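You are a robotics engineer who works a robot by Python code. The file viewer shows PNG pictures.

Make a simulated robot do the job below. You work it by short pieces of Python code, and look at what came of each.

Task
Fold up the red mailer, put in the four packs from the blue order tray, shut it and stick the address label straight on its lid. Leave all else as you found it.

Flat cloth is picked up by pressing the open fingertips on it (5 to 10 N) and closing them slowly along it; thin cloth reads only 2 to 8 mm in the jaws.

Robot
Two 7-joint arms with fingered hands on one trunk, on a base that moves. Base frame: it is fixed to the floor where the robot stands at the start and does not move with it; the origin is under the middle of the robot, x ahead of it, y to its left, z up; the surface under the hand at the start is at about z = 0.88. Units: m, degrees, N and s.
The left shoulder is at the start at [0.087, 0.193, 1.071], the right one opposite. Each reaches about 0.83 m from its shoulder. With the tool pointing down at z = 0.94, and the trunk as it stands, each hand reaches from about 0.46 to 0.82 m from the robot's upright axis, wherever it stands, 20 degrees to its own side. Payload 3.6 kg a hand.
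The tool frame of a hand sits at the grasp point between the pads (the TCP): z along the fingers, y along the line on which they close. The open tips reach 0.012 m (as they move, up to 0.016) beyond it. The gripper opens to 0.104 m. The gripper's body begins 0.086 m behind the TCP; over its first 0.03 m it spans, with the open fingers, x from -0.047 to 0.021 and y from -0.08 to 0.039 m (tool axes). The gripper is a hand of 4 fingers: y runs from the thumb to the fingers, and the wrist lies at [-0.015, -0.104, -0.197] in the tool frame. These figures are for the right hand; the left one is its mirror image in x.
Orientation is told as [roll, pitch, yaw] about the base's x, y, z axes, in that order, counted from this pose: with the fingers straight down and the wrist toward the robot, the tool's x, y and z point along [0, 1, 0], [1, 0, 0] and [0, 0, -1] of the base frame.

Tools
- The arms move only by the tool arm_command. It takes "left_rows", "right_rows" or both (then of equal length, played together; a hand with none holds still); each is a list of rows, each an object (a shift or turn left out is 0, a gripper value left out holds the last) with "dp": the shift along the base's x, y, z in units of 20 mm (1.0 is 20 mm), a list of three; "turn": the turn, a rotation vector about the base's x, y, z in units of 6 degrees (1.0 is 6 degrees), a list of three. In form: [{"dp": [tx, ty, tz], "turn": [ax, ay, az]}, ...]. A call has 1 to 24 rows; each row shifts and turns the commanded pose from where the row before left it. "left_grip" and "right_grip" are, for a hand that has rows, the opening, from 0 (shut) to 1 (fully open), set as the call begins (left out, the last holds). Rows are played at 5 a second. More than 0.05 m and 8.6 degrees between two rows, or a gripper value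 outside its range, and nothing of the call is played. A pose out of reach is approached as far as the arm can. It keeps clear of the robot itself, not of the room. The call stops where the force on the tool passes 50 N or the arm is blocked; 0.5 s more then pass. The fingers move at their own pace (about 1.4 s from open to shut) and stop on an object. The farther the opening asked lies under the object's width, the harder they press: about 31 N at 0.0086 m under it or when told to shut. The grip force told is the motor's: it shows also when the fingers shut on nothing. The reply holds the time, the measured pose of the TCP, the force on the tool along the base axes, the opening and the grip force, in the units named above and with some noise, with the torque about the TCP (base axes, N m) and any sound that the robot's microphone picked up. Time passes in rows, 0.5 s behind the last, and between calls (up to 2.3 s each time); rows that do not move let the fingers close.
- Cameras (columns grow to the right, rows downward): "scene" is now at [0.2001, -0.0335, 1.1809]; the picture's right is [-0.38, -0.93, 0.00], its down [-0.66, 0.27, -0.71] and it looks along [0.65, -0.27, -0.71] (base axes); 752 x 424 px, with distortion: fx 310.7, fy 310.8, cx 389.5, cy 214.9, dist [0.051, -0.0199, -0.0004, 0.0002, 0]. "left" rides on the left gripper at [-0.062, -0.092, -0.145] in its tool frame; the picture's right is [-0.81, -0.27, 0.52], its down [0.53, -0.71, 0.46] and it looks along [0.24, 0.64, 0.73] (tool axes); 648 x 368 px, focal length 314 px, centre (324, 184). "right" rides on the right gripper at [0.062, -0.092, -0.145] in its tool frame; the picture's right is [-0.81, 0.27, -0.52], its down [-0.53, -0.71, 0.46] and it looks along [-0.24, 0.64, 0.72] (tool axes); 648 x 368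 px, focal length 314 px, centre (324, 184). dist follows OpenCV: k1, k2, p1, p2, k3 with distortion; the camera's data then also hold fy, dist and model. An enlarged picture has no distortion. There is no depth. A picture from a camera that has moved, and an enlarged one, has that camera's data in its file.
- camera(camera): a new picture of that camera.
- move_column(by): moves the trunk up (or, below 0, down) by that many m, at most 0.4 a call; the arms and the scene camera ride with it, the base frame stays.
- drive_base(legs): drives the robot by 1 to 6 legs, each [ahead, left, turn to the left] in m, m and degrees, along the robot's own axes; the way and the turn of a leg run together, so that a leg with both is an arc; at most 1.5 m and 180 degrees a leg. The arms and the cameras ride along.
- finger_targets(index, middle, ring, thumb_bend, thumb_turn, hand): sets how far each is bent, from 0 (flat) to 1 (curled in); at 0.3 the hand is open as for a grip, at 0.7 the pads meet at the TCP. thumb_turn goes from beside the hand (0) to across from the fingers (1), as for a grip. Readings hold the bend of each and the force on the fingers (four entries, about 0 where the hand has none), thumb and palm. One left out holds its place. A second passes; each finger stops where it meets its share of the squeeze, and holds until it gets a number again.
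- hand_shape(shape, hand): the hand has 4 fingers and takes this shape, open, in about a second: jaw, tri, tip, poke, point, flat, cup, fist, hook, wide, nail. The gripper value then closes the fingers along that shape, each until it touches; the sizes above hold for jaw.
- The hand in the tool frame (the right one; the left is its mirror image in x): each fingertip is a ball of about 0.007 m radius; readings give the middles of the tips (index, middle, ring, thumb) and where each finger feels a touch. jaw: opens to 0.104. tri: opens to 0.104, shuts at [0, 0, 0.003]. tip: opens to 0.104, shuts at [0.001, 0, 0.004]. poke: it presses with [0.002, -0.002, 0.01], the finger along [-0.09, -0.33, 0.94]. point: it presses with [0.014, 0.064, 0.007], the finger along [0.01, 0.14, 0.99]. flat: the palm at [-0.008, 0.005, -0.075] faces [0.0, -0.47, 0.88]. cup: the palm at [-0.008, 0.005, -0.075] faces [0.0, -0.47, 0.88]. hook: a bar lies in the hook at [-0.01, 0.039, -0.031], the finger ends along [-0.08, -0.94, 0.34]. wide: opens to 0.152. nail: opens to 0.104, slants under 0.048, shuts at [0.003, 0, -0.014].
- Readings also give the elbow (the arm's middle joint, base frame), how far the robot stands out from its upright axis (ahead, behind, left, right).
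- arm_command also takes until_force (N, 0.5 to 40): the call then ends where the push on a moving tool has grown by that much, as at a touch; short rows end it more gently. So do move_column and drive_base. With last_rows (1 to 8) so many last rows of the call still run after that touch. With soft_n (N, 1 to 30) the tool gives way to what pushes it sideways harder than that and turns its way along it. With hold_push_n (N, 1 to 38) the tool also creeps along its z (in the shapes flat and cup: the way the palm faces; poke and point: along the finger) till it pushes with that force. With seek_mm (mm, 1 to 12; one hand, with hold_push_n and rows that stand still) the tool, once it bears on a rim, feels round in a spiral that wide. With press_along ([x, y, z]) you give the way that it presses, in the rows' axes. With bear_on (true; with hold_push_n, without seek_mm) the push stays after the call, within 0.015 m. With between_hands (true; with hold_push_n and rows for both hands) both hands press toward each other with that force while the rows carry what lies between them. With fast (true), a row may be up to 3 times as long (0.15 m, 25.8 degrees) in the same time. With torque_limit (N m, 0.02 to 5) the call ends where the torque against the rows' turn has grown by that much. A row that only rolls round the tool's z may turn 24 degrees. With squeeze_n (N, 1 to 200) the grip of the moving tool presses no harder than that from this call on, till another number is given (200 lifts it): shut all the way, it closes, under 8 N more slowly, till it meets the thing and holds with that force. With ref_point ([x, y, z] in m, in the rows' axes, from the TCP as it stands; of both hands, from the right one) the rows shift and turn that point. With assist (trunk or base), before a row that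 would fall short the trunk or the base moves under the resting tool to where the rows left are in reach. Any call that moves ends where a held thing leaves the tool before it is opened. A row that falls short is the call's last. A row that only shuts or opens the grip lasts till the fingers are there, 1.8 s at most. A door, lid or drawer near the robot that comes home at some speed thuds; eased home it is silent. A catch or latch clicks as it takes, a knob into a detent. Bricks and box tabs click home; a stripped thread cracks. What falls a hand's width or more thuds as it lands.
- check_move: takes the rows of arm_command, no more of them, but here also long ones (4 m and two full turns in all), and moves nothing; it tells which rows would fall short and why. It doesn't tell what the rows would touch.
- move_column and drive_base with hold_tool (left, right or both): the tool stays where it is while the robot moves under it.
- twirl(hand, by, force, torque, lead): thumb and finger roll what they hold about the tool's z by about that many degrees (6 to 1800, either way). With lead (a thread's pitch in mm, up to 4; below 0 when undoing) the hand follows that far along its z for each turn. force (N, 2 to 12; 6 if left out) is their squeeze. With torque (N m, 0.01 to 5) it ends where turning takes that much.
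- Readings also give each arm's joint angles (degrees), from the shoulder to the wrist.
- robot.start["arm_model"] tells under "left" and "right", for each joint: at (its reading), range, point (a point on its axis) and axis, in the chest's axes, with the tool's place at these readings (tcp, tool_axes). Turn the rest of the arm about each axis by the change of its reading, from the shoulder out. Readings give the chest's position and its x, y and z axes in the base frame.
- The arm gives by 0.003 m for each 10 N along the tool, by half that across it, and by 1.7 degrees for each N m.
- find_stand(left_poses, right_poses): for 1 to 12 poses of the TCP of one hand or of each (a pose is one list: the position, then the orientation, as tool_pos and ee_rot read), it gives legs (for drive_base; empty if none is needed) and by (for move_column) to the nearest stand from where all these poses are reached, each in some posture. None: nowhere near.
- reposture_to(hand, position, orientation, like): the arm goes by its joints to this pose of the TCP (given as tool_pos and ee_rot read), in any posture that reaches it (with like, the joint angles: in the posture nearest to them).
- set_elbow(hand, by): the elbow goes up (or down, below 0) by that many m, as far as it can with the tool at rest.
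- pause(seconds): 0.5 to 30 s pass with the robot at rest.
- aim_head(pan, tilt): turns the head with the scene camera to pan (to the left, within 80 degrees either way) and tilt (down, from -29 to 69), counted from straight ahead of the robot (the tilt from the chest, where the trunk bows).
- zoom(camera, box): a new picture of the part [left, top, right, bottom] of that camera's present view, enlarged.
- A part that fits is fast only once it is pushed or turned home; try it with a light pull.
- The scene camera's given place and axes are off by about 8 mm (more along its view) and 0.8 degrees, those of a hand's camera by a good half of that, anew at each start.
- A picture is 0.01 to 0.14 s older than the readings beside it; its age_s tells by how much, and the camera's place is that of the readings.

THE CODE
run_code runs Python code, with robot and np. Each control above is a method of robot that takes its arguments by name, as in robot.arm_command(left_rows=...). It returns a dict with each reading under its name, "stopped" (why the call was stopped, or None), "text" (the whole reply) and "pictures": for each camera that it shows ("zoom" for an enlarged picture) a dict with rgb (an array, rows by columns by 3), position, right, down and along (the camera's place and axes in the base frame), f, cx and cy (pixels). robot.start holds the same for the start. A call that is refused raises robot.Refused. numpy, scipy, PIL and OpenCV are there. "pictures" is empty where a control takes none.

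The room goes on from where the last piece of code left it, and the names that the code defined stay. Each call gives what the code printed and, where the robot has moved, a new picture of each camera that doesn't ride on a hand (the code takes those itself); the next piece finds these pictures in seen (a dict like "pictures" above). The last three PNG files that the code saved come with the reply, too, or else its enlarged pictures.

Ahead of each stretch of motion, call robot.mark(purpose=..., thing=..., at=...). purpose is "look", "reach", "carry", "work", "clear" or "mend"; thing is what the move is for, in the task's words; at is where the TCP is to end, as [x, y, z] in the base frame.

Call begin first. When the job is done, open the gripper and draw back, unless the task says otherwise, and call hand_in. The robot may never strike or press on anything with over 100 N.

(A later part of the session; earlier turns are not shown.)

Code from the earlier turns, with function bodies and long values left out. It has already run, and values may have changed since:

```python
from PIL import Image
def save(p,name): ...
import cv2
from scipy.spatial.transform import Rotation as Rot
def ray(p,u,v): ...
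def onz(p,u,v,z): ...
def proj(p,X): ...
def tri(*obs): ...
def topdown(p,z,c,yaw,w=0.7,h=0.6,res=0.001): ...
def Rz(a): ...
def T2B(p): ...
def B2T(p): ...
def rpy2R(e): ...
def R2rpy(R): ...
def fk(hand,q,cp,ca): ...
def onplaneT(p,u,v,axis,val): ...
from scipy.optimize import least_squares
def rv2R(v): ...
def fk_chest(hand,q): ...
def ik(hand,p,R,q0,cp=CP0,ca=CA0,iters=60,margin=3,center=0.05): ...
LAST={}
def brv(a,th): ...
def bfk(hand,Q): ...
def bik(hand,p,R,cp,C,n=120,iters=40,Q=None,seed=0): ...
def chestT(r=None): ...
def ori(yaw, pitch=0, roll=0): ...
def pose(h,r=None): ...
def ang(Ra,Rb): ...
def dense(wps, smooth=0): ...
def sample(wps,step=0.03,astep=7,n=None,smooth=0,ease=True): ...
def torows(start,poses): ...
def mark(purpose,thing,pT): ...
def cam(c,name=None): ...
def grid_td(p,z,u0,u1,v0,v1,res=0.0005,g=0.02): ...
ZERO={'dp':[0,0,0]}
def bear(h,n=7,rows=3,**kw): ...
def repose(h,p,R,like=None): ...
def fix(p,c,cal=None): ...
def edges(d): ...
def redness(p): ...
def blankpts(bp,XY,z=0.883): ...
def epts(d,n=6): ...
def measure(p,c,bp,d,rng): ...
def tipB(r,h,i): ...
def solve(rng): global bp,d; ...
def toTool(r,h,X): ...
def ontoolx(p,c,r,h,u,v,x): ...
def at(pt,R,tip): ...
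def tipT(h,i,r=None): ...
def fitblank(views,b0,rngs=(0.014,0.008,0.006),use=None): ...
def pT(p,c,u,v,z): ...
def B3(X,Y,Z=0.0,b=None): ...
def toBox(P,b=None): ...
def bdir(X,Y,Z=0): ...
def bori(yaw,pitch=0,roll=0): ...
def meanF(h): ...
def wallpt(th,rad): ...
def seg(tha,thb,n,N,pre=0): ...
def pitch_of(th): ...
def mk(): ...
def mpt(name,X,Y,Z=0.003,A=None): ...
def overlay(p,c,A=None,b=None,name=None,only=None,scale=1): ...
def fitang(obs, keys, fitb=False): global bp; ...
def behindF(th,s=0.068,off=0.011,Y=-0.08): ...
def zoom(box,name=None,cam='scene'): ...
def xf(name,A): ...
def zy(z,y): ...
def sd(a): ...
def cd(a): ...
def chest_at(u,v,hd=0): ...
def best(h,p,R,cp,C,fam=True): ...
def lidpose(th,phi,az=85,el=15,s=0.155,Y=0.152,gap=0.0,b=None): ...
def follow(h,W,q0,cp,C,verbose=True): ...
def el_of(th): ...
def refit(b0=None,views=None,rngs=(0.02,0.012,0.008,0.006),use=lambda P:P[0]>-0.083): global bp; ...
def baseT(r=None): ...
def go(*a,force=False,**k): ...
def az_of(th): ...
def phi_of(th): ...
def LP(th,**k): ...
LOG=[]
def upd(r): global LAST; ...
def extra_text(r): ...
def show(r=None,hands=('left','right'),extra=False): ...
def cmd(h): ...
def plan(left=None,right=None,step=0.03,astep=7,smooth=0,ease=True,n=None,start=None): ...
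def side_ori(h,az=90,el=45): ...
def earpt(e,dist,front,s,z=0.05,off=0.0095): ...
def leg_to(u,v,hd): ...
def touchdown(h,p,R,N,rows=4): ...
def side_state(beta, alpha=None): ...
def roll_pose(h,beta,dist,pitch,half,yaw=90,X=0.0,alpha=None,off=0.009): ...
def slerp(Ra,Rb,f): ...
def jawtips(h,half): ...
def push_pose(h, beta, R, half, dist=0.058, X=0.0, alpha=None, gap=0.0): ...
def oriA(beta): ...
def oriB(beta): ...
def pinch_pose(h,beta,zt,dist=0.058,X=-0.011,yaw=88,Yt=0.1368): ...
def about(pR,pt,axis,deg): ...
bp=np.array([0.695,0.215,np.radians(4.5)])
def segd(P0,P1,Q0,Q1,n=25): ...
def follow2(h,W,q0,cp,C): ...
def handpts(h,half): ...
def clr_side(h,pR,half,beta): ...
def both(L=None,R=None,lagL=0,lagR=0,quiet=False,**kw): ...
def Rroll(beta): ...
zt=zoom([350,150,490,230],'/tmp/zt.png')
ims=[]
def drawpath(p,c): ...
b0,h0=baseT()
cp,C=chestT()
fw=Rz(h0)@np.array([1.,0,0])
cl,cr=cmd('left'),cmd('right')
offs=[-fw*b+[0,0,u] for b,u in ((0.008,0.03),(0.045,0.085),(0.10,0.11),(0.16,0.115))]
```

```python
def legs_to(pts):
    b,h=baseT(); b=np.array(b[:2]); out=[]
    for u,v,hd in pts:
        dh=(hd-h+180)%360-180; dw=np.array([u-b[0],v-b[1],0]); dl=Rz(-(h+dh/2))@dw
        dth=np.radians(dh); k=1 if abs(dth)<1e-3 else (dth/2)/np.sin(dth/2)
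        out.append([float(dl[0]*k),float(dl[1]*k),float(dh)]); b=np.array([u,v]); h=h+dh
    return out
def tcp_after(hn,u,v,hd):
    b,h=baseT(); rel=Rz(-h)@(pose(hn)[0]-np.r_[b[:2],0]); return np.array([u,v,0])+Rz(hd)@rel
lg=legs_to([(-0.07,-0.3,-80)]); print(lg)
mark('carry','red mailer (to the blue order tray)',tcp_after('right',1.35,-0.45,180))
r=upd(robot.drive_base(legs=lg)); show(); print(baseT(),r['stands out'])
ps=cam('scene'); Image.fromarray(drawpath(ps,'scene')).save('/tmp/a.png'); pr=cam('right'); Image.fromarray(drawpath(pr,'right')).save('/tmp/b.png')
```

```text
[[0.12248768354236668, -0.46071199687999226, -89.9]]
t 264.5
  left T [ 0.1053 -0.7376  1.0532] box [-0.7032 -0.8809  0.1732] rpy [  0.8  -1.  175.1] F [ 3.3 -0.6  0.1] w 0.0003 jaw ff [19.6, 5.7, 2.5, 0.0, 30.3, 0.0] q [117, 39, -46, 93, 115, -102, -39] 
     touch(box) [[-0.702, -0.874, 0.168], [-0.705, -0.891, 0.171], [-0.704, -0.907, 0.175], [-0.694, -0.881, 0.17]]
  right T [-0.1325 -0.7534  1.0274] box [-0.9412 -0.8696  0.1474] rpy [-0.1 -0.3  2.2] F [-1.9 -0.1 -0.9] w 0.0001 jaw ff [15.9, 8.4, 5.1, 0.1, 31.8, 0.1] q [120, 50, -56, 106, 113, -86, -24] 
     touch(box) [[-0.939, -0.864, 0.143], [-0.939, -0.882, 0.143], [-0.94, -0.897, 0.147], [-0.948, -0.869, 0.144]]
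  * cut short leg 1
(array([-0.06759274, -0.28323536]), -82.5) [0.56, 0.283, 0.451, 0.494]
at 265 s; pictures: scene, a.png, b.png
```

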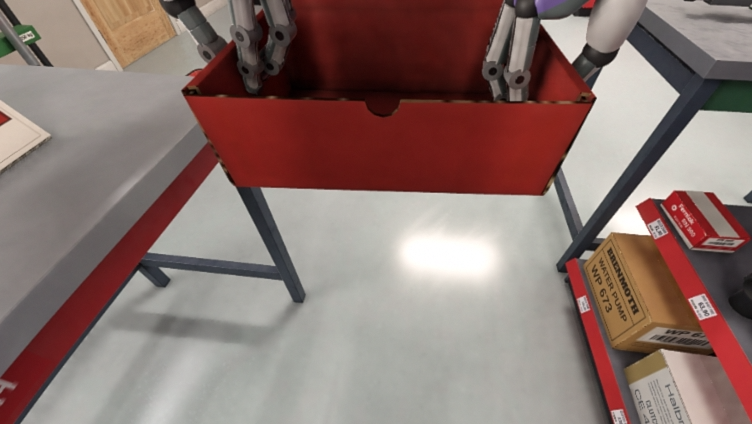

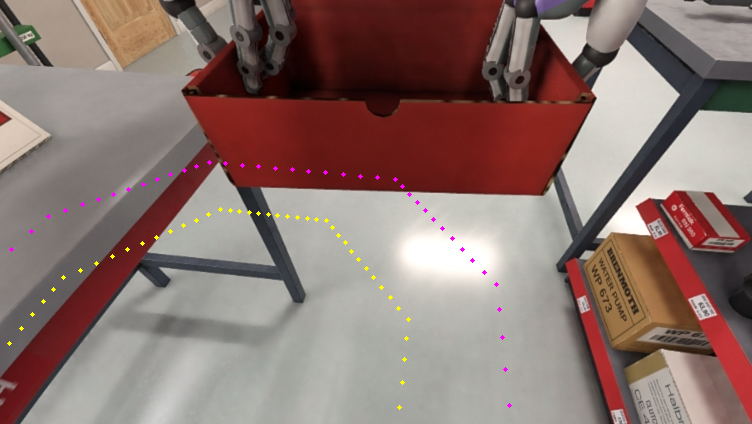

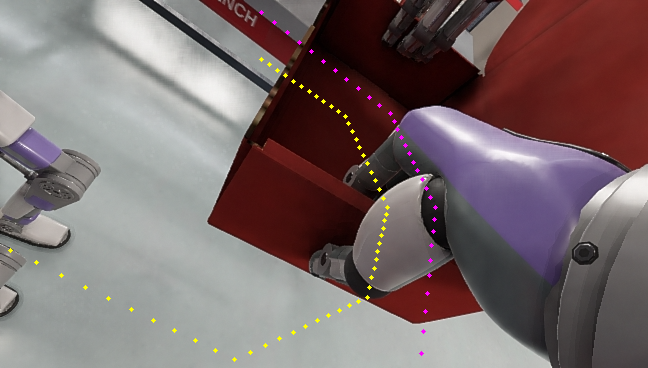

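```python
print('\n'.join(l for l in LAST['text'].split('\n') if not l.startswith(('left_','right_'))))
for nm,uv,z in (('my leg FR',(298,302),0),('my leg far',(163,286),0),('bench leg',(562,270),0),('bench corner',(712,58),0.88),('bench edge',(635,0),0.88),('shelf low end',(570,263),0.1),('shelf low near',(620,420),0.1),('shelf2 end',(640,203),0.5),('shelf2 near',(750,385),0.5),('door',(115,68),0)):
    print(nm,pT(ps,'scene',*uv,z).round(2))
```

```text
time_s: 264.5
trunk travel left (down, up): [-0.306, 0.23]
robot x, y, heading: [-0.1696, -0.2367, -104.7]
stands out: [0.56, 0.283, 0.451, 0.494]
chest position: [-0.1923, -0.3017, 1.0871]
chest axes: [[-0.2118, -0.8022, -0.5582], [0.9669, -0.2551, -0.0003], [-0.1421, -0.5398, 0.8297]]
head pan, tilt: [-0.1, 47.9]
cut short: leg 1
my leg FR [ 0.4  -1.01  0.  ]
my leg far [ 0.97 -1.01  0.  ]
bench leg [-0.68 -1.31  0.  ]
bench corner [-0.64 -1.29  0.88]
bench edge [-0.63 -1.71  0.88]
shelf low end [-0.67 -1.28  0.1 ]
shelf low near [-0.67 -0.75  0.1 ]
shelf2 end [-0.68 -1.23  0.5 ]
shelf2 near [-0.7  -0.75  0.5 ]
door [ 2.59 -2.85  0.  ]
at 265 s; pictures: none, as the robot has not moved
```

```python
lg=legs_to([(-0.04,-1.05,-88),(0.36,-1.44,0)]); print(lg)
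r=upd(robot.drive_base(legs=lg)); print(baseT(),r['stands out'],r.get('cut short'),r['time_s'])
ps=cam('scene'); Image.fromarray(drawpath(ps,'scene')).save('/tmp/a.png'); pr=cam('right','/tmp/r.png'); pl=cam('left','/tmp/l.png')
```

```text
[[0.766710429626777, -0.03601025962334087, -5.5], [0.6175905768876834, -0.0029618269633180597, 88.0]]
(array([ 0.32899547, -1.45883465]), -1.9000000000000021) [0.56, 0.283, 0.451, 0.494] leg 2 272.6
at 273 s; pictures: scene, a.png, r.png, l.png
```

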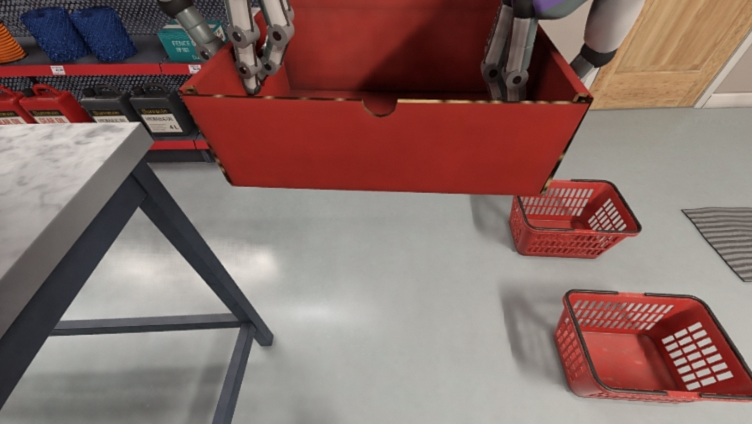

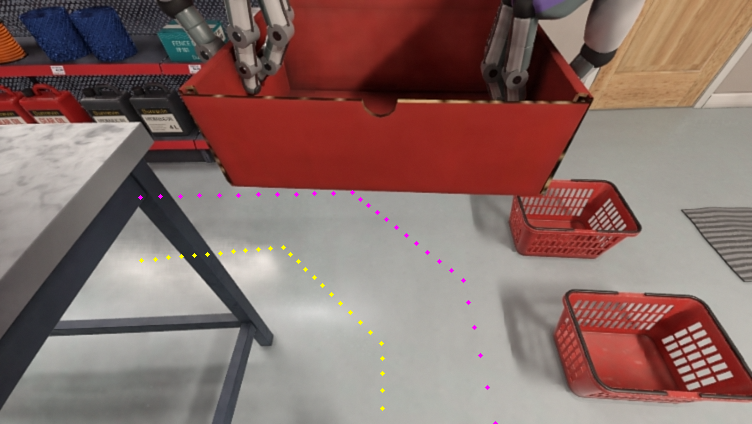

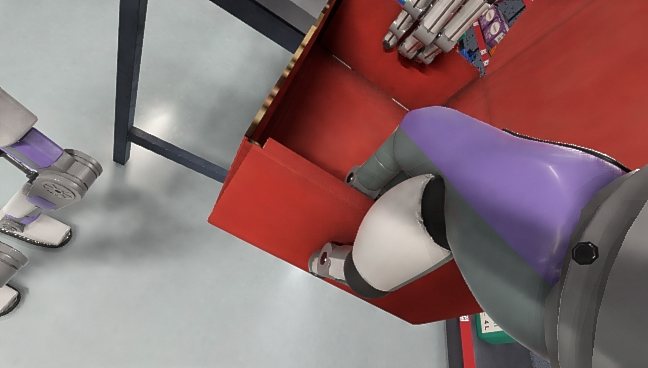

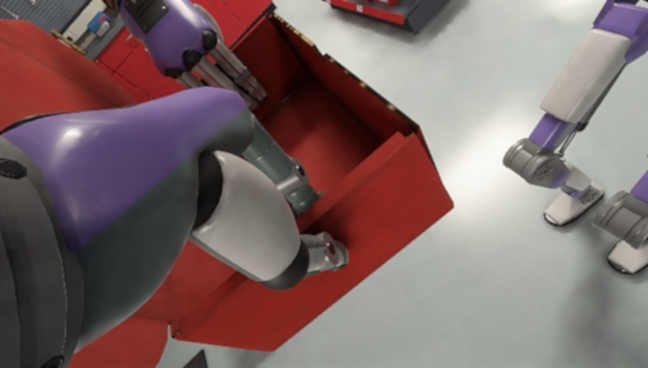

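```python
for nm,uv,z in (('basket1',(572,395),0),('basket1 rim',(565,295),0.22),('basket1 rim n',(605,388),0.22),('basket2',(520,254),0),('basket2 rim',(530,226),0.22),('tbl corner',(138,122),0.88),('tbl edge',(0,300),0.88),('tbl far',(0,124),0.88),('leg',(266,345),0),('shelf base',(190,161),0),('shelf low lip',(180,146),0.1),('shelf mid lip',(100,70),0.55)):
    print(nm,pT(ps,'scene',*uv,z).round(3))
```

```text
basket1 [ 0.773 -2.07   0.   ]
basket1 rim [ 1.015 -2.058  0.22 ]
basket1 rim n [ 0.744 -2.052  0.22 ]
basket2 [ 1.328 -2.077  0.   ]
basket2 rim [ 1.31  -2.043  0.22 ]
tbl corner [ 1.018 -1.062  0.88 ]
tbl edge [ 0.696 -1.086  0.88 ]
tbl far [ 1.018 -0.84   0.88 ]
leg [ 0.962 -1.027  0.   ]
shelf base [ 2.046 -0.336  0.   ]
shelf low lip [ 2.054 -0.326  0.1  ]
shelf mid lip [ 1.987 -0.236  0.55 ]
at 273 s; pictures: none, as the robot has not moved
```

```python
lg=legs_to([(0.9,-1.43,18),(1.35,-1.02,118),(1.325,-0.26,183)]); print(lg)
r=upd(robot.drive_base(legs=lg)); print(baseT(),r['stands out'],r.get('cut short'),r['time_s']); show()
ps=cam('scene'); pr=cam('right','/tmp/r.png'); pl=cam('left','/tmp/l.png')
```

```text
[[0.5722880739650196, -0.05167068712259368, 19.900000000000006], [0.6250904836151383, -0.30033873621531654, 100.0], [0.41806158786843944, -0.6853237492589676, 65.0]]
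(array([ 1.35042771, -0.25624891]), 180.89999999999998) [0.561, 0.283, 0.451, 0.495] leg 2, 3 286.1
t 286.1
  left T [ 0.8789 -0.3815  1.0533] box [ 0.1059 -0.615   0.1733] rpy [ 0.8 -1.1 78.9] F [-0.2 -1.8 -0.1] w 0.0003 jaw ff [20.1, 5.6, 3.0, 0.1, 30.1, 0.0] q [117, 39, -46, 93, 115, -102, -39] 
     touch(box) [[0.113, -0.616, 0.169], [0.095, -0.612, 0.171], [0.08, -0.611, 0.175], [0.105, -0.624, 0.17]]
  right T [ 0.8884 -0.1438  1.0286] box [ 0.1423 -0.3799  0.1486] rpy [ -0.3  -0.4 -93.6] F [ 1.1  1.  -0.5] w 0.0001 jaw ff [17.1, 8.7, 3.4, 0.0, 30.6, 0.0] q [120, 50, -56, 106, 113, -86, -24] 
     touch(box) [[0.148, -0.383, 0.144], [0.132, -0.382, 0.144], [0.116, -0.379, 0.149], [0.146, -0.373, 0.145]]
  * cut short leg 2, 3
at 286 s; pictures: scene, r.png, l.png
```

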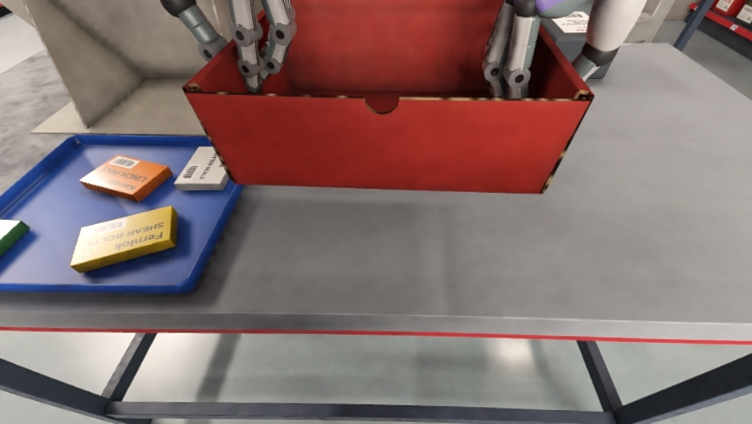

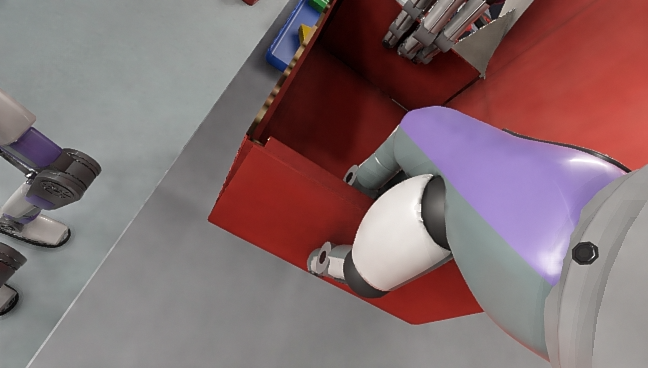

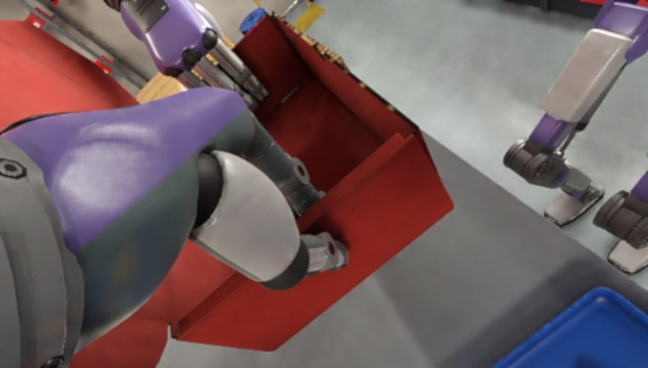

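```python
for nm,uv,z in (('edge',(300,313),0.88),('edge2',(700,321),0.88),('tray NR',(192,291),0.895),('tray right',(240,186),0.895),('tray FL',(72,135),0.895),('foot',(32,133),0.88),('yel',(125,232),0.9),('white',(205,165),0.9),('orange',(126,172),0.9),('green',(12,230),0.9)):
    print(nm,pT(ps,'scene',*uv,z).round(3))
pF0=ps; zF0=zoom([0,110,260,300],'/tmp/a.png')
```

```text
edge [ 1.01  -0.347  0.88 ]
edge2 [1.006 0.032 0.88 ]
tray NR [ 0.996 -0.451  0.895]
tray right [ 0.847 -0.457  0.895]
tray FL [ 0.743 -0.743  0.895]
foot [ 0.718 -0.836  0.88 ]
yel [ 0.929 -0.552  0.9  ]
white [ 0.813 -0.514  0.9  ]
orange [ 0.83  -0.608  0.9  ]
green [ 0.929 -0.676  0.9  ]
at 286 s; pictures: a.png
```

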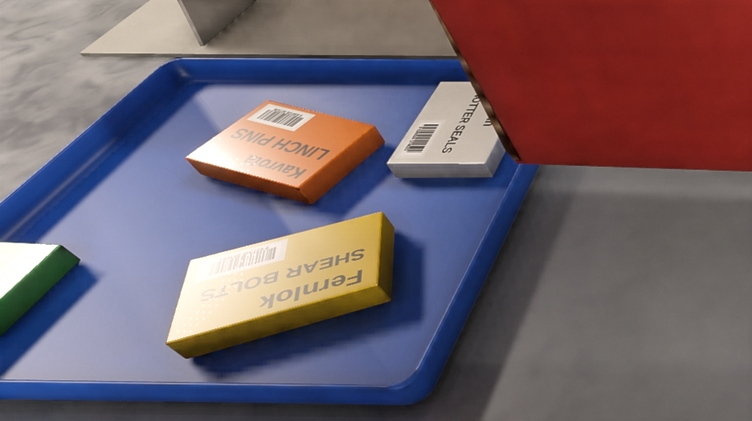

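```python
cl,cr=cmd('left'),cmd('right')
mid=(cl[0]+cr[0])/2; axZ=np.array([0,0,1.])
def rig(c,d,a): 
    q=about(c,mid,axZ,a); return (q[0]+np.array(d),q[1])
steps=[([-0.012,0.004,-0.04],1.0),([-0.024,0.008,-0.095],2.3),([-0.025,0.008,-0.1135],2.5)]
mark('carry','red mailer (set it down by the tray)',rig(cr,*steps[-1])[0])
go(left=[rig(cl,*s_) for s_ in steps],right=[rig(cr,*s_) for s_ in steps],smooth=1,step=0.02)
zB0=zoom([180,80,600,320],'/tmp/z.png')
mark('look','four packs in the blue order tray',pose('left')[0])
r=upd(robot.aim_head(pan=32,tilt=46)); pF1=cam('scene'); pl=cam('left','/tmp/l.png')
```

```text
t 288.0
  left T [ 0.8587 -0.3747  0.9407] box [ 0.0866 -0.6059  0.0607] rpy [ 0.9 -1.1 81.2] F [-0.6 -0.6  2.6] w 0.0003 jaw ff [20.7, 5.8, 3.4, 0.1, 30.8, 0.1] q [103, 41, -48, 97, 105, -93, -46] 
     touch(box) [[0.094, -0.606, 0.055], [0.076, -0.606, 0.059], [0.06, -0.603, 0.062], [0.086, -0.615, 0.057]]
  right T [ 0.8598 -0.1365  0.917 ] box [ 0.1147 -0.3693  0.037 ] rpy [ -0.3  -0.5 -91.5] F [ 0.8  1.3 -0.8] w 0.0001 jaw ff [17.7, 7.7, 3.2, 0.0, 30.4, 0.0] q [106, 51, -59, 104, 105, -79, -38] 
     touch(box) [[0.121, -0.373, 0.033], [0.102, -0.371, 0.032], [0.088, -0.37, 0.038], [0.116, -0.363, 0.035]]
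at 289 s; pictures: scene, z.png, l.png
```

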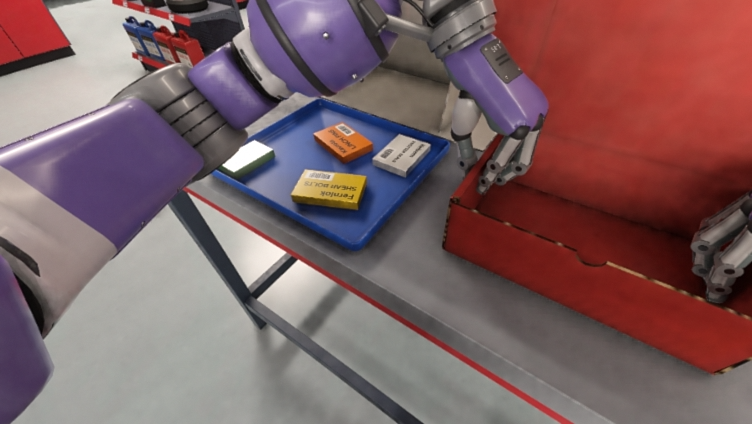

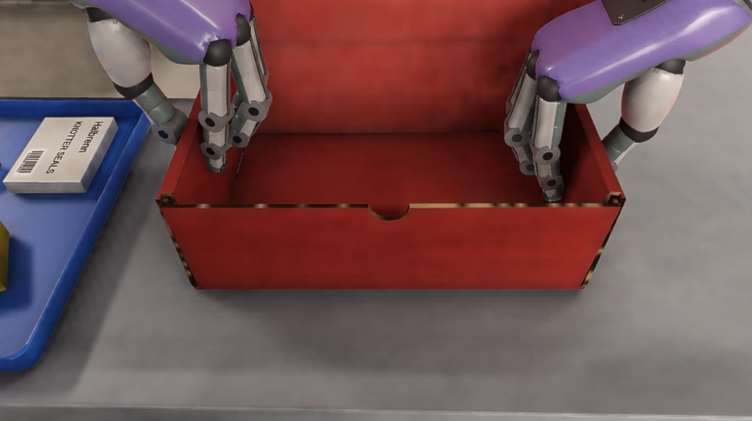

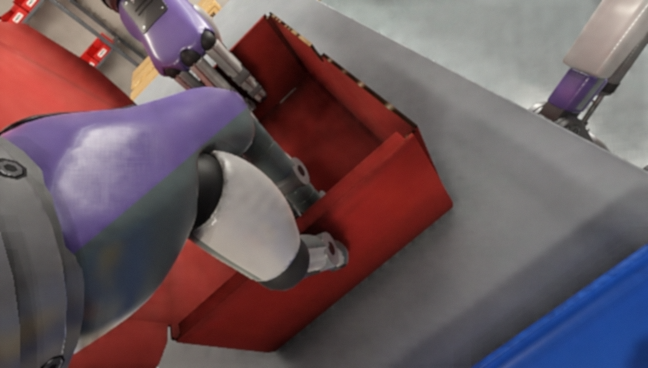

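```python
zP1=zoom([280,110,440,220],'/tmp/a.png'); zP2=zoom([195,115,315,195],'/tmp/b.png')
bp=np.array([0.849,-0.256,np.radians(180.0)])
fitang([(zB0,'scene','floor',-.083,.127,0.0,197,289),(zB0,'scene','floor',-.083,-.127,0.0,583,289),(zB0,'scene','floor',-.083,.127,0.085,159,204),(zB0,'scene','floor',-.083,-.127,0.085,624,203)],[],fitb=True)
overlay(zB0,'scene',name='/tmp/o1.png'); show()
```

```text
blank [ 0.8453 -0.2553] 181.47
{} res [-1.1  1.9  0.4  1.6 -1.7 -2.7  2.3 -2.6]
t 289.3
  left T [ 0.8587 -0.3752  0.9407] box [-0.0103  0.1202  0.0607] rpy [ 0.9 -1.2 81.2] F [-1.3 -0.6  3.3] w 0.0003 jaw ff [20.8, 5.9, 3.3, 0.0, 30.2, 0.1] q [103, 41, -48, 97, 105, -93, -46] 
     touch(box) [[-0.017, 0.12, 0.055], [-0.0, 0.12, 0.059], [0.015, 0.12, 0.062], [-0.011, 0.129, 0.057]]
  right T [ 0.8599 -0.1366  0.9175] box [-0.0176 -0.1183  0.0375] rpy [ -0.3  -0.5 -91.4] F [0.7 2.  0.1] w 0.0001 jaw ff [17.6, 9.5, 3.1, 0.1, 30.7, 0.0] q [106, 51, -59, 104, 105, -79, -38] 
     touch(box) [[-0.024, -0.117, 0.034], [-0.006, -0.116, 0.033], [0.01, -0.116, 0.038], [-0.019, -0.125, 0.035]]
at 289 s; pictures: a.png, b.png, o1.png
```

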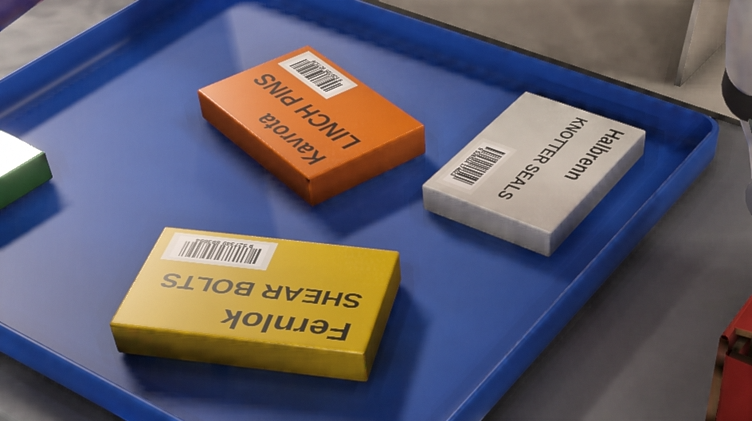

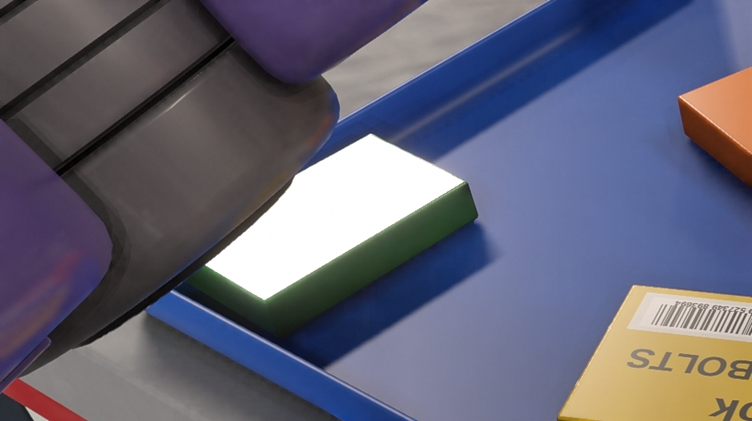

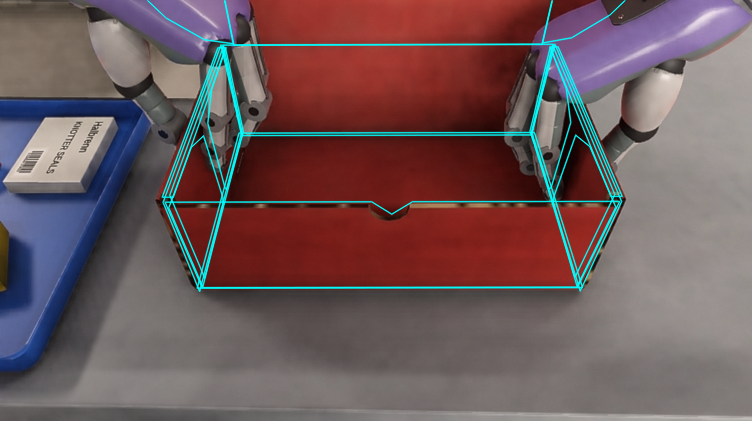

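```python
def packpt(x,sx,sy,top,z0):
    return np.array([x[0],x[1],z0+(x[5] if top else 0)])+Rz(x[2])@np.array([sx*x[3]/2,sy*x[4]/2,0])
def fitpack(obs,z0=0.883):
    tp=[pT(p,c,u,v,0.9) for p,c,top,u,v in obs]
    P=np.array([t for t,o in zip(tp,obs) if o[2] and o[0] is obs[0][0]])
    if len(P)==3: P=np.vstack([P,P[0]+P[2]-P[1]])
    c0=P.mean(0); e1=P[1]-P[0]; e2=P[2]-P[1]
    if np.linalg.norm(e1)<np.linalg.norm(e2): e1,e2=e2,e1
    x0=np.array([c0[0],c0[1],np.degrees(np.arctan2(e1[1],e1[0])),np.linalg.norm(e1),np.linalg.norm(e2),0.017])
    sg=[np.sign((Rz(-x0[2])@((t if o[2] else pT(o[0],o[1],o[3],o[4],z0))-c0))[:2]) for t,o in zip(tp,obs)]
    def res(x): return np.concatenate([(proj(fix(p,c),T2B(packpt(x,s[0],s[1],top,z0)))[0]-(u,v))/p['f']*314 for (p,c,top,u,v),s in zip(obs,sg)])
    s=least_squares(res,x0,x_scale=[.001,.001,1,.001,.001,.001]); print(s.x.round(4),'rms',np.sqrt((s.fun**2).mean()).round(2)); return s.x
def O(p,top,*uv,c='scene'): return [(p,c,top,u,v) for u,v in uv]
PK={}
PK['yellow']=fitpack(O(zP1,1,(165,227),(400,252),(366,352),(110,321))+O(zP1,0,(366,381),(118,352)))
fitpack(O(zF0,1,(191,259),(383,211),(379,284),(166,343))+O(zF0,0,(391,299),(185,358)))
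fitpack(O(zt,1,(230,229),(294,182),(380,197),(318,243))+O(zt,0,(380,217)))
PK['orange']=fitpack(O(zP1,1,(198,90),(309,45),(425,125),(309,178))+O(zP1,0,(311,205),(425,152),(203,118)))
fitpack(O(zF0,1,(186,158),(267,100),(375,126),(298,188))+O(zF0,0,(311,205),(385,143)))
PK['white']=fitpack(O(zP1,1,(422,184),(527,91),(646,131),(551,233))+O(zP1,0,(549,256),(424,208),(642,154)))
fitpack(O(zB0,1,(4,182),(44,118),(114,118),(80,183))+O(zB0,0,(85,192),(10,192)))
PK['green']=fitpack(O(zP2,1,(370,134),(467,181),(264,301))+O(zP2,0,(478,216),(277,336)))
for nm,p,uv in (('rim NR',pF1,(354,244)),('rim FR',zP1,(712,118)),('rim FL',pF1,(320,99)),('rim NL',zP2,(150,300)),('rim near',zP2,(400,416)),('rim left',zP2,(545,3)),('rim right',zP1,(470,415))): print(nm,pT(p,'scene',*uv,0.895).round(3))
```

```text
[ 9.280000e-01 -5.536000e-01  1.137644e+02  9.020000e-02  5.350000e-02
  1.400000e-02] rms 0.21
[ 9.26800e-01 -5.55400e-01  1.13879e+02  9.05000e-02  5.50000e-02
  1.25000e-02] rms 0.14
[ 9.30300e-01 -5.56900e-01 -6.67439e+01  8.84000e-02  5.50000e-02
  1.28000e-02] rms 0.16
[ 8.28300e-01 -6.13000e-01  7.38316e+01  8.39000e-02  5.79000e-02
  1.34000e-02] rms 0.15
[ 8.28700e-01 -6.13500e-01  7.35187e+01  8.48000e-02  5.73000e-02
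  1.32000e-02] rms 0.23
[ 8.036000e-01 -5.147000e-01 -1.784473e+02  7.940000e-02  5.780000e-02
  1.140000e-02] rms 0.15
[ 8.032000e-01 -5.158000e-01 -1.782175e+02  7.960000e-02  5.770000e-02
  1.000000e-02] rms 0.34
[ 0.9453 -0.7073 -2.4709  0.0695  0.0447  0.012 ] rms 0.18
rim NR [ 0.99  -0.464  0.895]
rim FR [ 0.74  -0.468  0.895]
rim FL [ 0.746 -0.737  0.895]
rim NL [ 0.997 -0.713  0.895]
rim near [ 0.991 -0.619  0.895]
rim left [ 0.824 -0.742  0.895]
rim right [ 0.937 -0.457  0.895]
at 289 s; pictures: none, as the robot has not moved
```

```python
za=zoom([205,140,275,200],'/tmp/a.png'); zb=zoom([390,120,460,180],'/tmp/b.png')
g=grid_td(fix(zP1,'scene'),0.883,0.73,1.0,-0.76,-0.44,res=0.0004); Image.fromarray(g).save('/tmp/c.png')
```

```text
at 289 s; pictures: a.png, b.png, c.png
```

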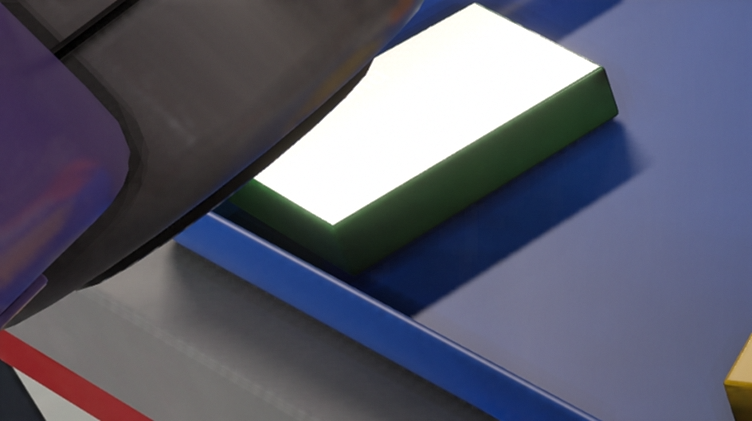

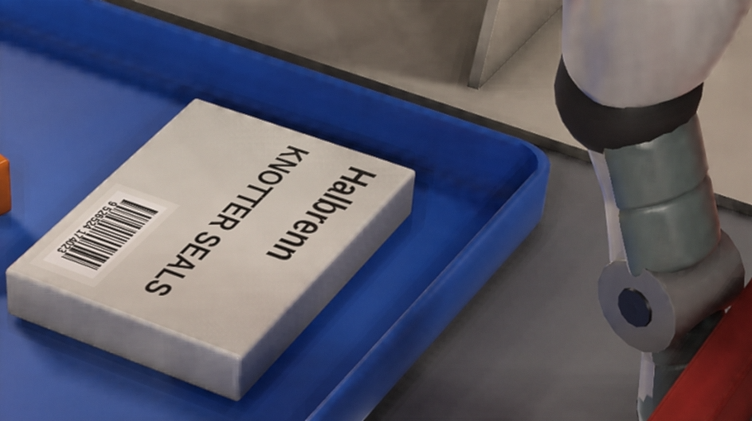

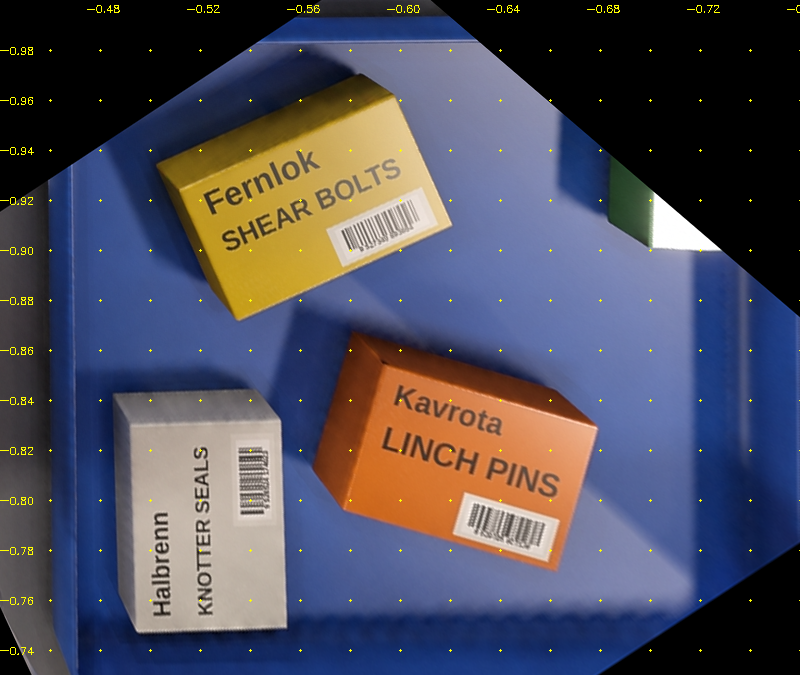

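```python
bp=np.array([0.8465,-0.2565,np.radians(181.0)])
def packgrip(k,yawT,z=0.8955,xoff=0.005):
    R=ori(yawT); c=np.array([PK[k][0],PK[k][1],z]); return (c-R[:,0]*xoff,R)
gO=packgrip('orange',PK['orange'][2]+90)
c0=cmd('left'); up=np.array([0,0,1.])
W=[(c0[0]+up*0.03,c0[1]),(c0[0]+[0.006,-0.02,0.062],slerp(c0[1],gO[1],0.1)),(np.array([0.85,-0.50,0.995]),slerp(c0[1],gO[1],0.5)),(gO[0]+[0.003,0.015,0.065],slerp(c0[1],gO[1],0.92)),(gO[0]+up*0.03,gO[1]),gO]
cp,C=chestT(); _=follow('left',W,LAST['left_joint angles'],cp,C)
rows=plan(left=W,smooth=1,step=0.032,astep=8)['left_rows']; print(len(rows))
mark('reach','orange pack',gO[0])
both([ZERO]+rows,None,left_grip=0.73,squeeze_n=14)
pl=cam('left','/tmp/l.png')
```

```text
[ 0.859 -0.375  0.971] err 0.0mm 0.0 m22 [108  41 -50  95 109 -93 -45] el [ 1.03 -0.64  1.03] wr [ 0.83 -0.48  1.17]
[ 0.865 -0.395  1.003] err 0.0mm 0.0 m24 [112  46 -51  98 111 -91 -37] el [ 1.04 -0.66  1.05] wr [ 0.85 -0.5   1.2 ]
[ 0.85  -0.5    0.995] err 0.0mm 0.0 m33 [109  64 -50 104 103 -82 -19] el [ 1.12 -0.72  1.06] wr [ 0.9  -0.6   1.19]
[ 0.833 -0.593  0.96 ] err 0.0mm 0.0 m37 [104  76 -52 107  88 -72   5] el [ 1.18 -0.75  1.06] wr [ 0.92 -0.65  1.16]
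[ 0.83  -0.608  0.926] err 0.0mm 0.0 m36 [100  79 -54 108  82 -67  11] el [ 1.19 -0.75  1.06] wr [ 0.93 -0.65  1.12]
[ 0.83  -0.608  0.896] err 0.0mm 0.0 m35 [ 96  79 -56 109  80 -62  11] el [ 1.19 -0.75  1.05] wr [ 0.93 -0.65  1.09]
14
t 294.4
  left T [ 0.8319 -0.6077  0.8955] box [0.0207 0.3509 0.0155] rpy [ 0.000e+00 -1.000e-01  1.639e+02] F [-0.3 -0.9  2.7] w 0.0786 jaw ff [0.0, 2.4, 0.1, 0.0, 0.1, 0.0] q [86, 78, -44, 109, 79, -64, 12] 
     touch(box) [None, [0.067, 0.346, 0.004], None, None]
  right T [ 0.8601 -0.1367  0.9175] box [-0.0157 -0.1196  0.0375] rpy [ -0.3  -0.6 -91.4] F [ 1.   0.5 -0.8] w 0.0002 jaw ff [18.4, 8.0, 2.0, 0.1, 28.7, 0.0] q [106, 51, -59, 104, 106, -79, -38] 
     touch(box) [[-0.021, -0.115, 0.033], [-0.005, -0.118, 0.034], [0.012, -0.119, 0.038], [-0.016, -0.126, 0.036]]
at 294 s; pictures: scene, l.png
```

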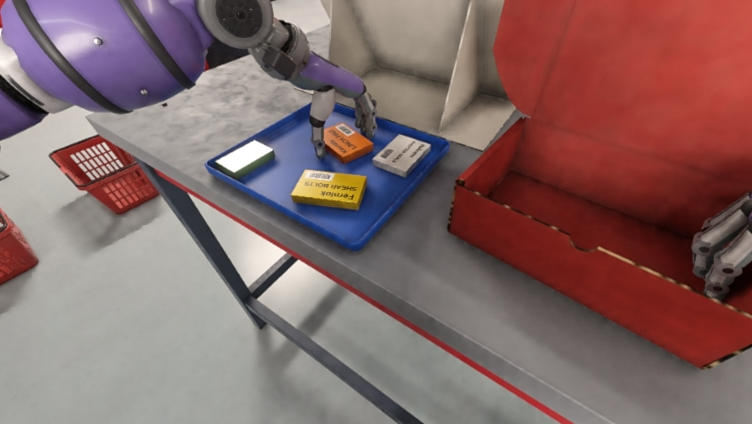

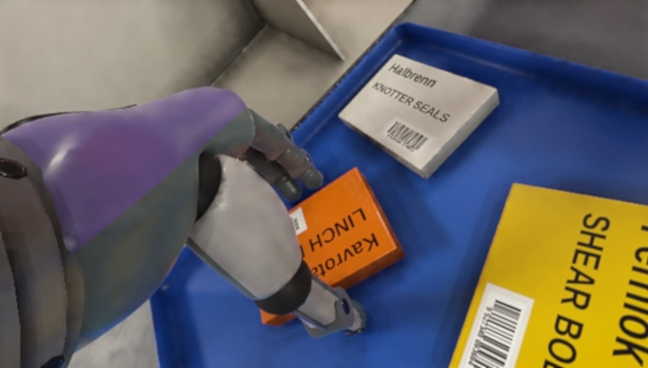

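```python
zG=zoom([195,125,295,195],'/tmp/a.png'); zb=zoom([430,90,752,380]); overlay(zb,'scene',name='/tmp/o1.png'); pr=cam('right'); overlay(pr,'right',name='/tmp/o2.png',scale=2)
```

```text
at 294 s; pictures: a.png, o1.png, o2.png
```

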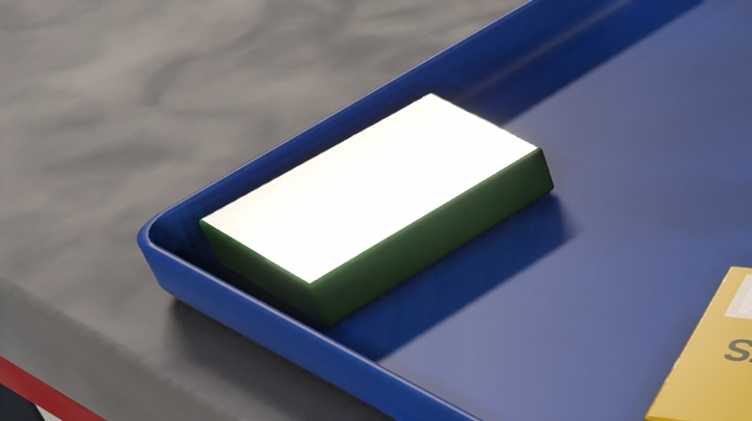

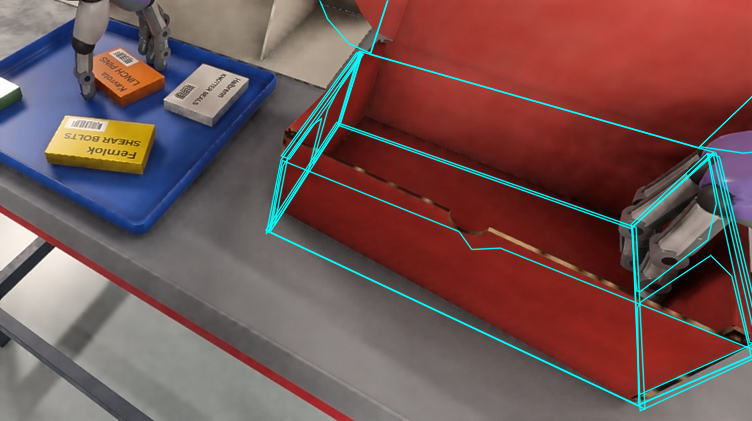

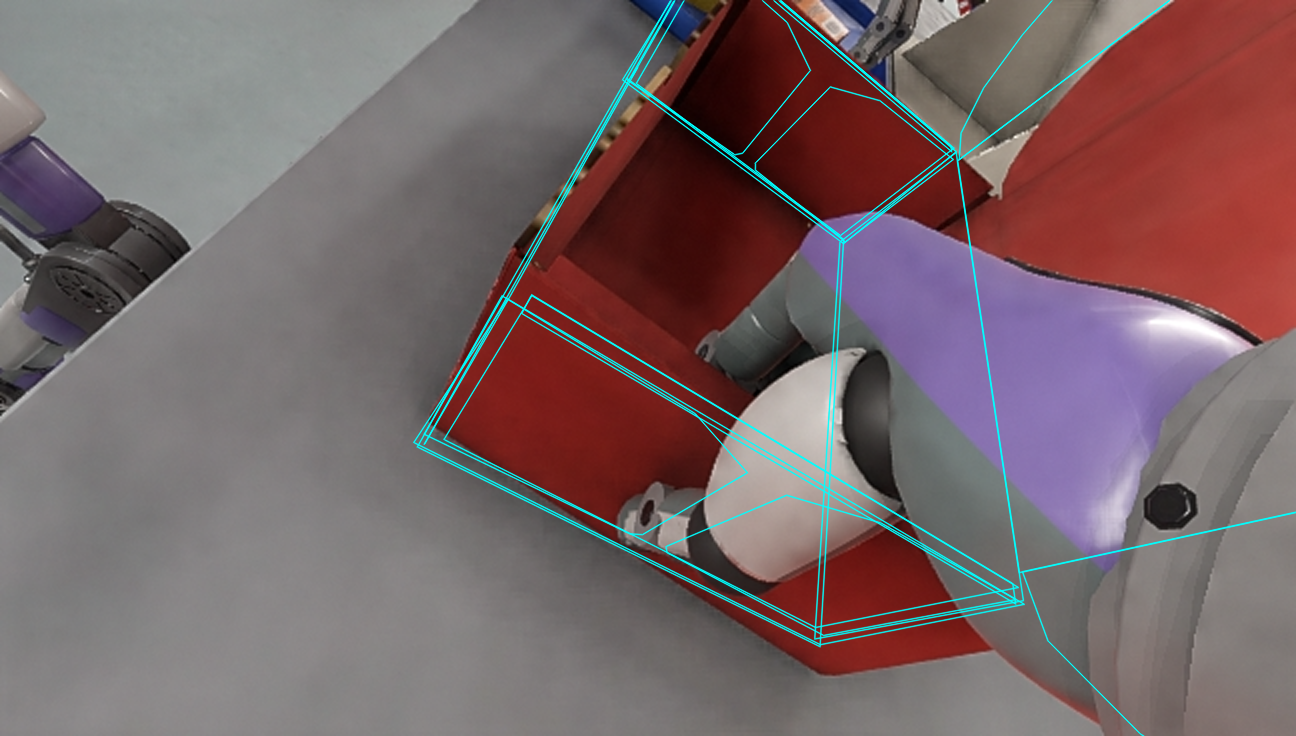

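```python
def fit6(obs,setb=True):
    global bp
    def P(x,X): return np.array([x[0]*.001,x[1]*.001,0.88+x[2]*.001])+Rot.from_euler('xyz',x[3:6],degrees=True).as_matrix()@np.array(X)
    def res(x): return np.concatenate([(proj(fix(p,c),T2B(P(x,X)))[0]-(u,v))/p['f']*314 for p,c,X,u,v in obs])
    s=least_squares(res,[bp[0]*1000,bp[1]*1000,0,0,0,np.degrees(bp[2])]); print('box',s.x.round(1),'res',s.fun.round(1))
    if setb: bp=np.array([s.x[0]*.001,s.x[1]*.001,np.radians(s.x[5])])
    return s.x
x=fit6([(zb,'scene',(-.084,.127,.083),284,134),(zb,'scene',(-.083,.126,0),272,210),(zb,'scene',(-.083,-.126,0),634,398),(zb,'scene',(-.084,-.127,.083),741,339),
      (pr,'right',(-.082,-.127,0),213,212.5),(pr,'right',(.082,-.127,0),411.5,337),(pr,'right',(-.084,-.127,.083),257,123)])
PK['green']=fitpack(O(zG,1,(430,93),(541,148),(311,283),(200,220))+O(zG,0,(553,189),(328,326)),z0=0.884)
for z in (0.896,0.899,0.902):
    print(z,[pT(zG,'scene',*uv,z).round(3).tolist()[:2] for uv in ((160,250),(440,400),(165,215),(520,8))])
print([pT(zG,'scene',*uv,0.88).round(3).tolist()[:2] for uv in ((180,300),(390,419))], [pT(zG,'scene',*uv,0.884).round(3).tolist()[:2] for uv in ((470,100),(600,22))])
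```

```text
box [ 831.5 -254.5    1.4   -2.4   -1.3  173.7] res [-3.7  0.9 -0.4 -0.6 -3.6  2.8  2.3  2.8  0.2 -1.7  1.2  2.6  2.9  0.7]
[ 0.9464 -0.7048 -2.1278  0.0686  0.0441  0.0126] rms 0.13
0.896 [[0.993, -0.726], [0.991, -0.627], [0.983, -0.738], [0.868, -0.74]]
0.899 [[0.994, -0.722], [0.993, -0.623], [0.985, -0.733], [0.871, -0.735]]
0.902 [[0.996, -0.717], [0.995, -0.62], [0.987, -0.729], [0.874, -0.73]]
[[0.993, -0.729], [0.993, -0.649]] [[0.897, -0.732], [0.848, -0.733]]
at 294 s; pictures: none, as the robot has not moved
```

```python
def rowT(d,turn=(0,0,0)): return {'dp':(T2B(np.array(d,float))/0.02).tolist(),'turn':(T2B(np.array(turn,float))/6).tolist()}
both([rowT([0,0,0.0006]),ZERO,ZERO],[rowT([0,0,-0.002]),rowT([0,0,-0.002])],left_grip=0.3)
assert 0.05<LAST['left_gripper_width']<0.062
def placepose(X,Y,zfloor,yaw,zgrip,xoff=0.005):
    R=bori(yaw); return (B3(X,Y,zfloor+zgrip)-R[:,0]*xoff,R)
def carry(tgt,via_u=None,hover=0.02,zc=1.003):
    c0=cmd('left'); top=toBox(tgt[0]); out=toBox(c0[0])
    W=[(c0[0]+up*0.035,c0[1]),
       (B3(0.5*(out[0]+top[0])-0.008,min(out[1]-0.03,0.225),zc-0.88-0.012),slerp(c0[1],tgt[1],0.4)),
       (B3(top[0]-0.004,0.135,zc-0.88),slerp(c0[1],tgt[1],0.85)),
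       (B3(top[0],top[1]+0.004,zc-0.88-0.004),tgt[1]),(B3(top[0],top[1],0.075),tgt[1]),(tgt[0]+up*hover,tgt[1])]
    return W
zg=pose('left')[0][2]-0.884
tO=placepose(0.004,-0.036,0.003,0,zg); W=carry(tO)
cp,C=chestT(); _=follow('left',W,LAST['left_joint angles'],cp,C)
mark('carry','orange pack',tO[0]); go(left=W,smooth=1,step=0.034)
pl=cam('left','/tmp/l.png')
```

```text
t 295.5
  left T [ 0.8322 -0.6073  0.8957] box [-0.0391  0.3505  0.0157] rpy [  0.    0.2 163.9] F [0.5 0.1 2.7] w 0.0526 jaw ff [6.9, 2.8, 1.6, 0.1, 8.1, 0.0] q [86, 78, -44, 109, 79, -65, 12] 
     touch(box) [[-0.012, 0.338, 0.009], [-0.01, 0.355, 0.008], [-0.009, 0.373, 0.015], [-0.07, 0.356, 0.013]]
  right T [ 0.8601 -0.1362  0.915 ] box [-0.0155 -0.1207  0.035 ] rpy [ -0.5  -0.8 -91.3] F [-0.8  1.1  3.6] w 0.0002 jaw ff [19.0, 8.2, 1.9, 0.0, 29.7, 0.0] q [105, 52, -59, 104, 105, -78, -38] 
     touch(box) [[-0.022, -0.117, 0.031], [-0.005, -0.117, 0.031], [0.011, -0.116, 0.035], [-0.016, -0.126, 0.033]]
[ 0.832 -0.607  0.931] err 0.0mm 0.0 m36 [ 91  77 -42 108  81 -71  11] el [ 1.19 -0.75  1.05] wr [ 0.93 -0.65  1.13]
[ 0.832 -0.481  0.991] err 0.0mm 0.0 m24 [107  59 -47 117  71 -91  37] el [ 1.1  -0.71  1.05] wr [ 0.93 -0.52  1.19]
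[ 0.817 -0.389  1.003] err 0.0mm 0.0 m18 [118  43 -58 115  65 -97  53] el [ 1.03 -0.65  1.07] wr [ 0.92 -0.42  1.2 ]
[ 0.832 -0.217  0.999] err 0.0mm 0.0 m15 [ 128   17  -72  106   61 -100   74] el [ 0.96 -0.52  1.11] wr [ 0.93 -0.24  1.2 ]
[ 0.832 -0.213  0.955] err 0.0mm 0.0 m20 [126  18 -79 108  59 -95  78] el [ 0.96 -0.52  1.1 ] wr [ 0.93 -0.24  1.15]
[ 0.832 -0.213  0.915] err 0.0mm 0.0 m24 [124  18 -84 109  56 -91  81] el [ 0.96 -0.53  1.08] wr [ 0.93 -0.24  1.11]
t 299.2
  left T [ 0.8286 -0.2162  0.9136] box [ 0.007  -0.0378  0.0336] rpy [ -0.3   0.  173.8] F [-1.3  0.5 -1.3] w 0.0507 jaw ff [7.9, 4.2, 1.8, 0.0, 13.8, 0.0] q [115, 17, -72, 109, 49, -99, 74] 
     touch(box) [[0.033, -0.044, 0.029], [0.034, -0.027, 0.03], [0.034, -0.01, 0.034], [-0.024, -0.038, 0.03]]
at 299 s; pictures: scene, l.png
```

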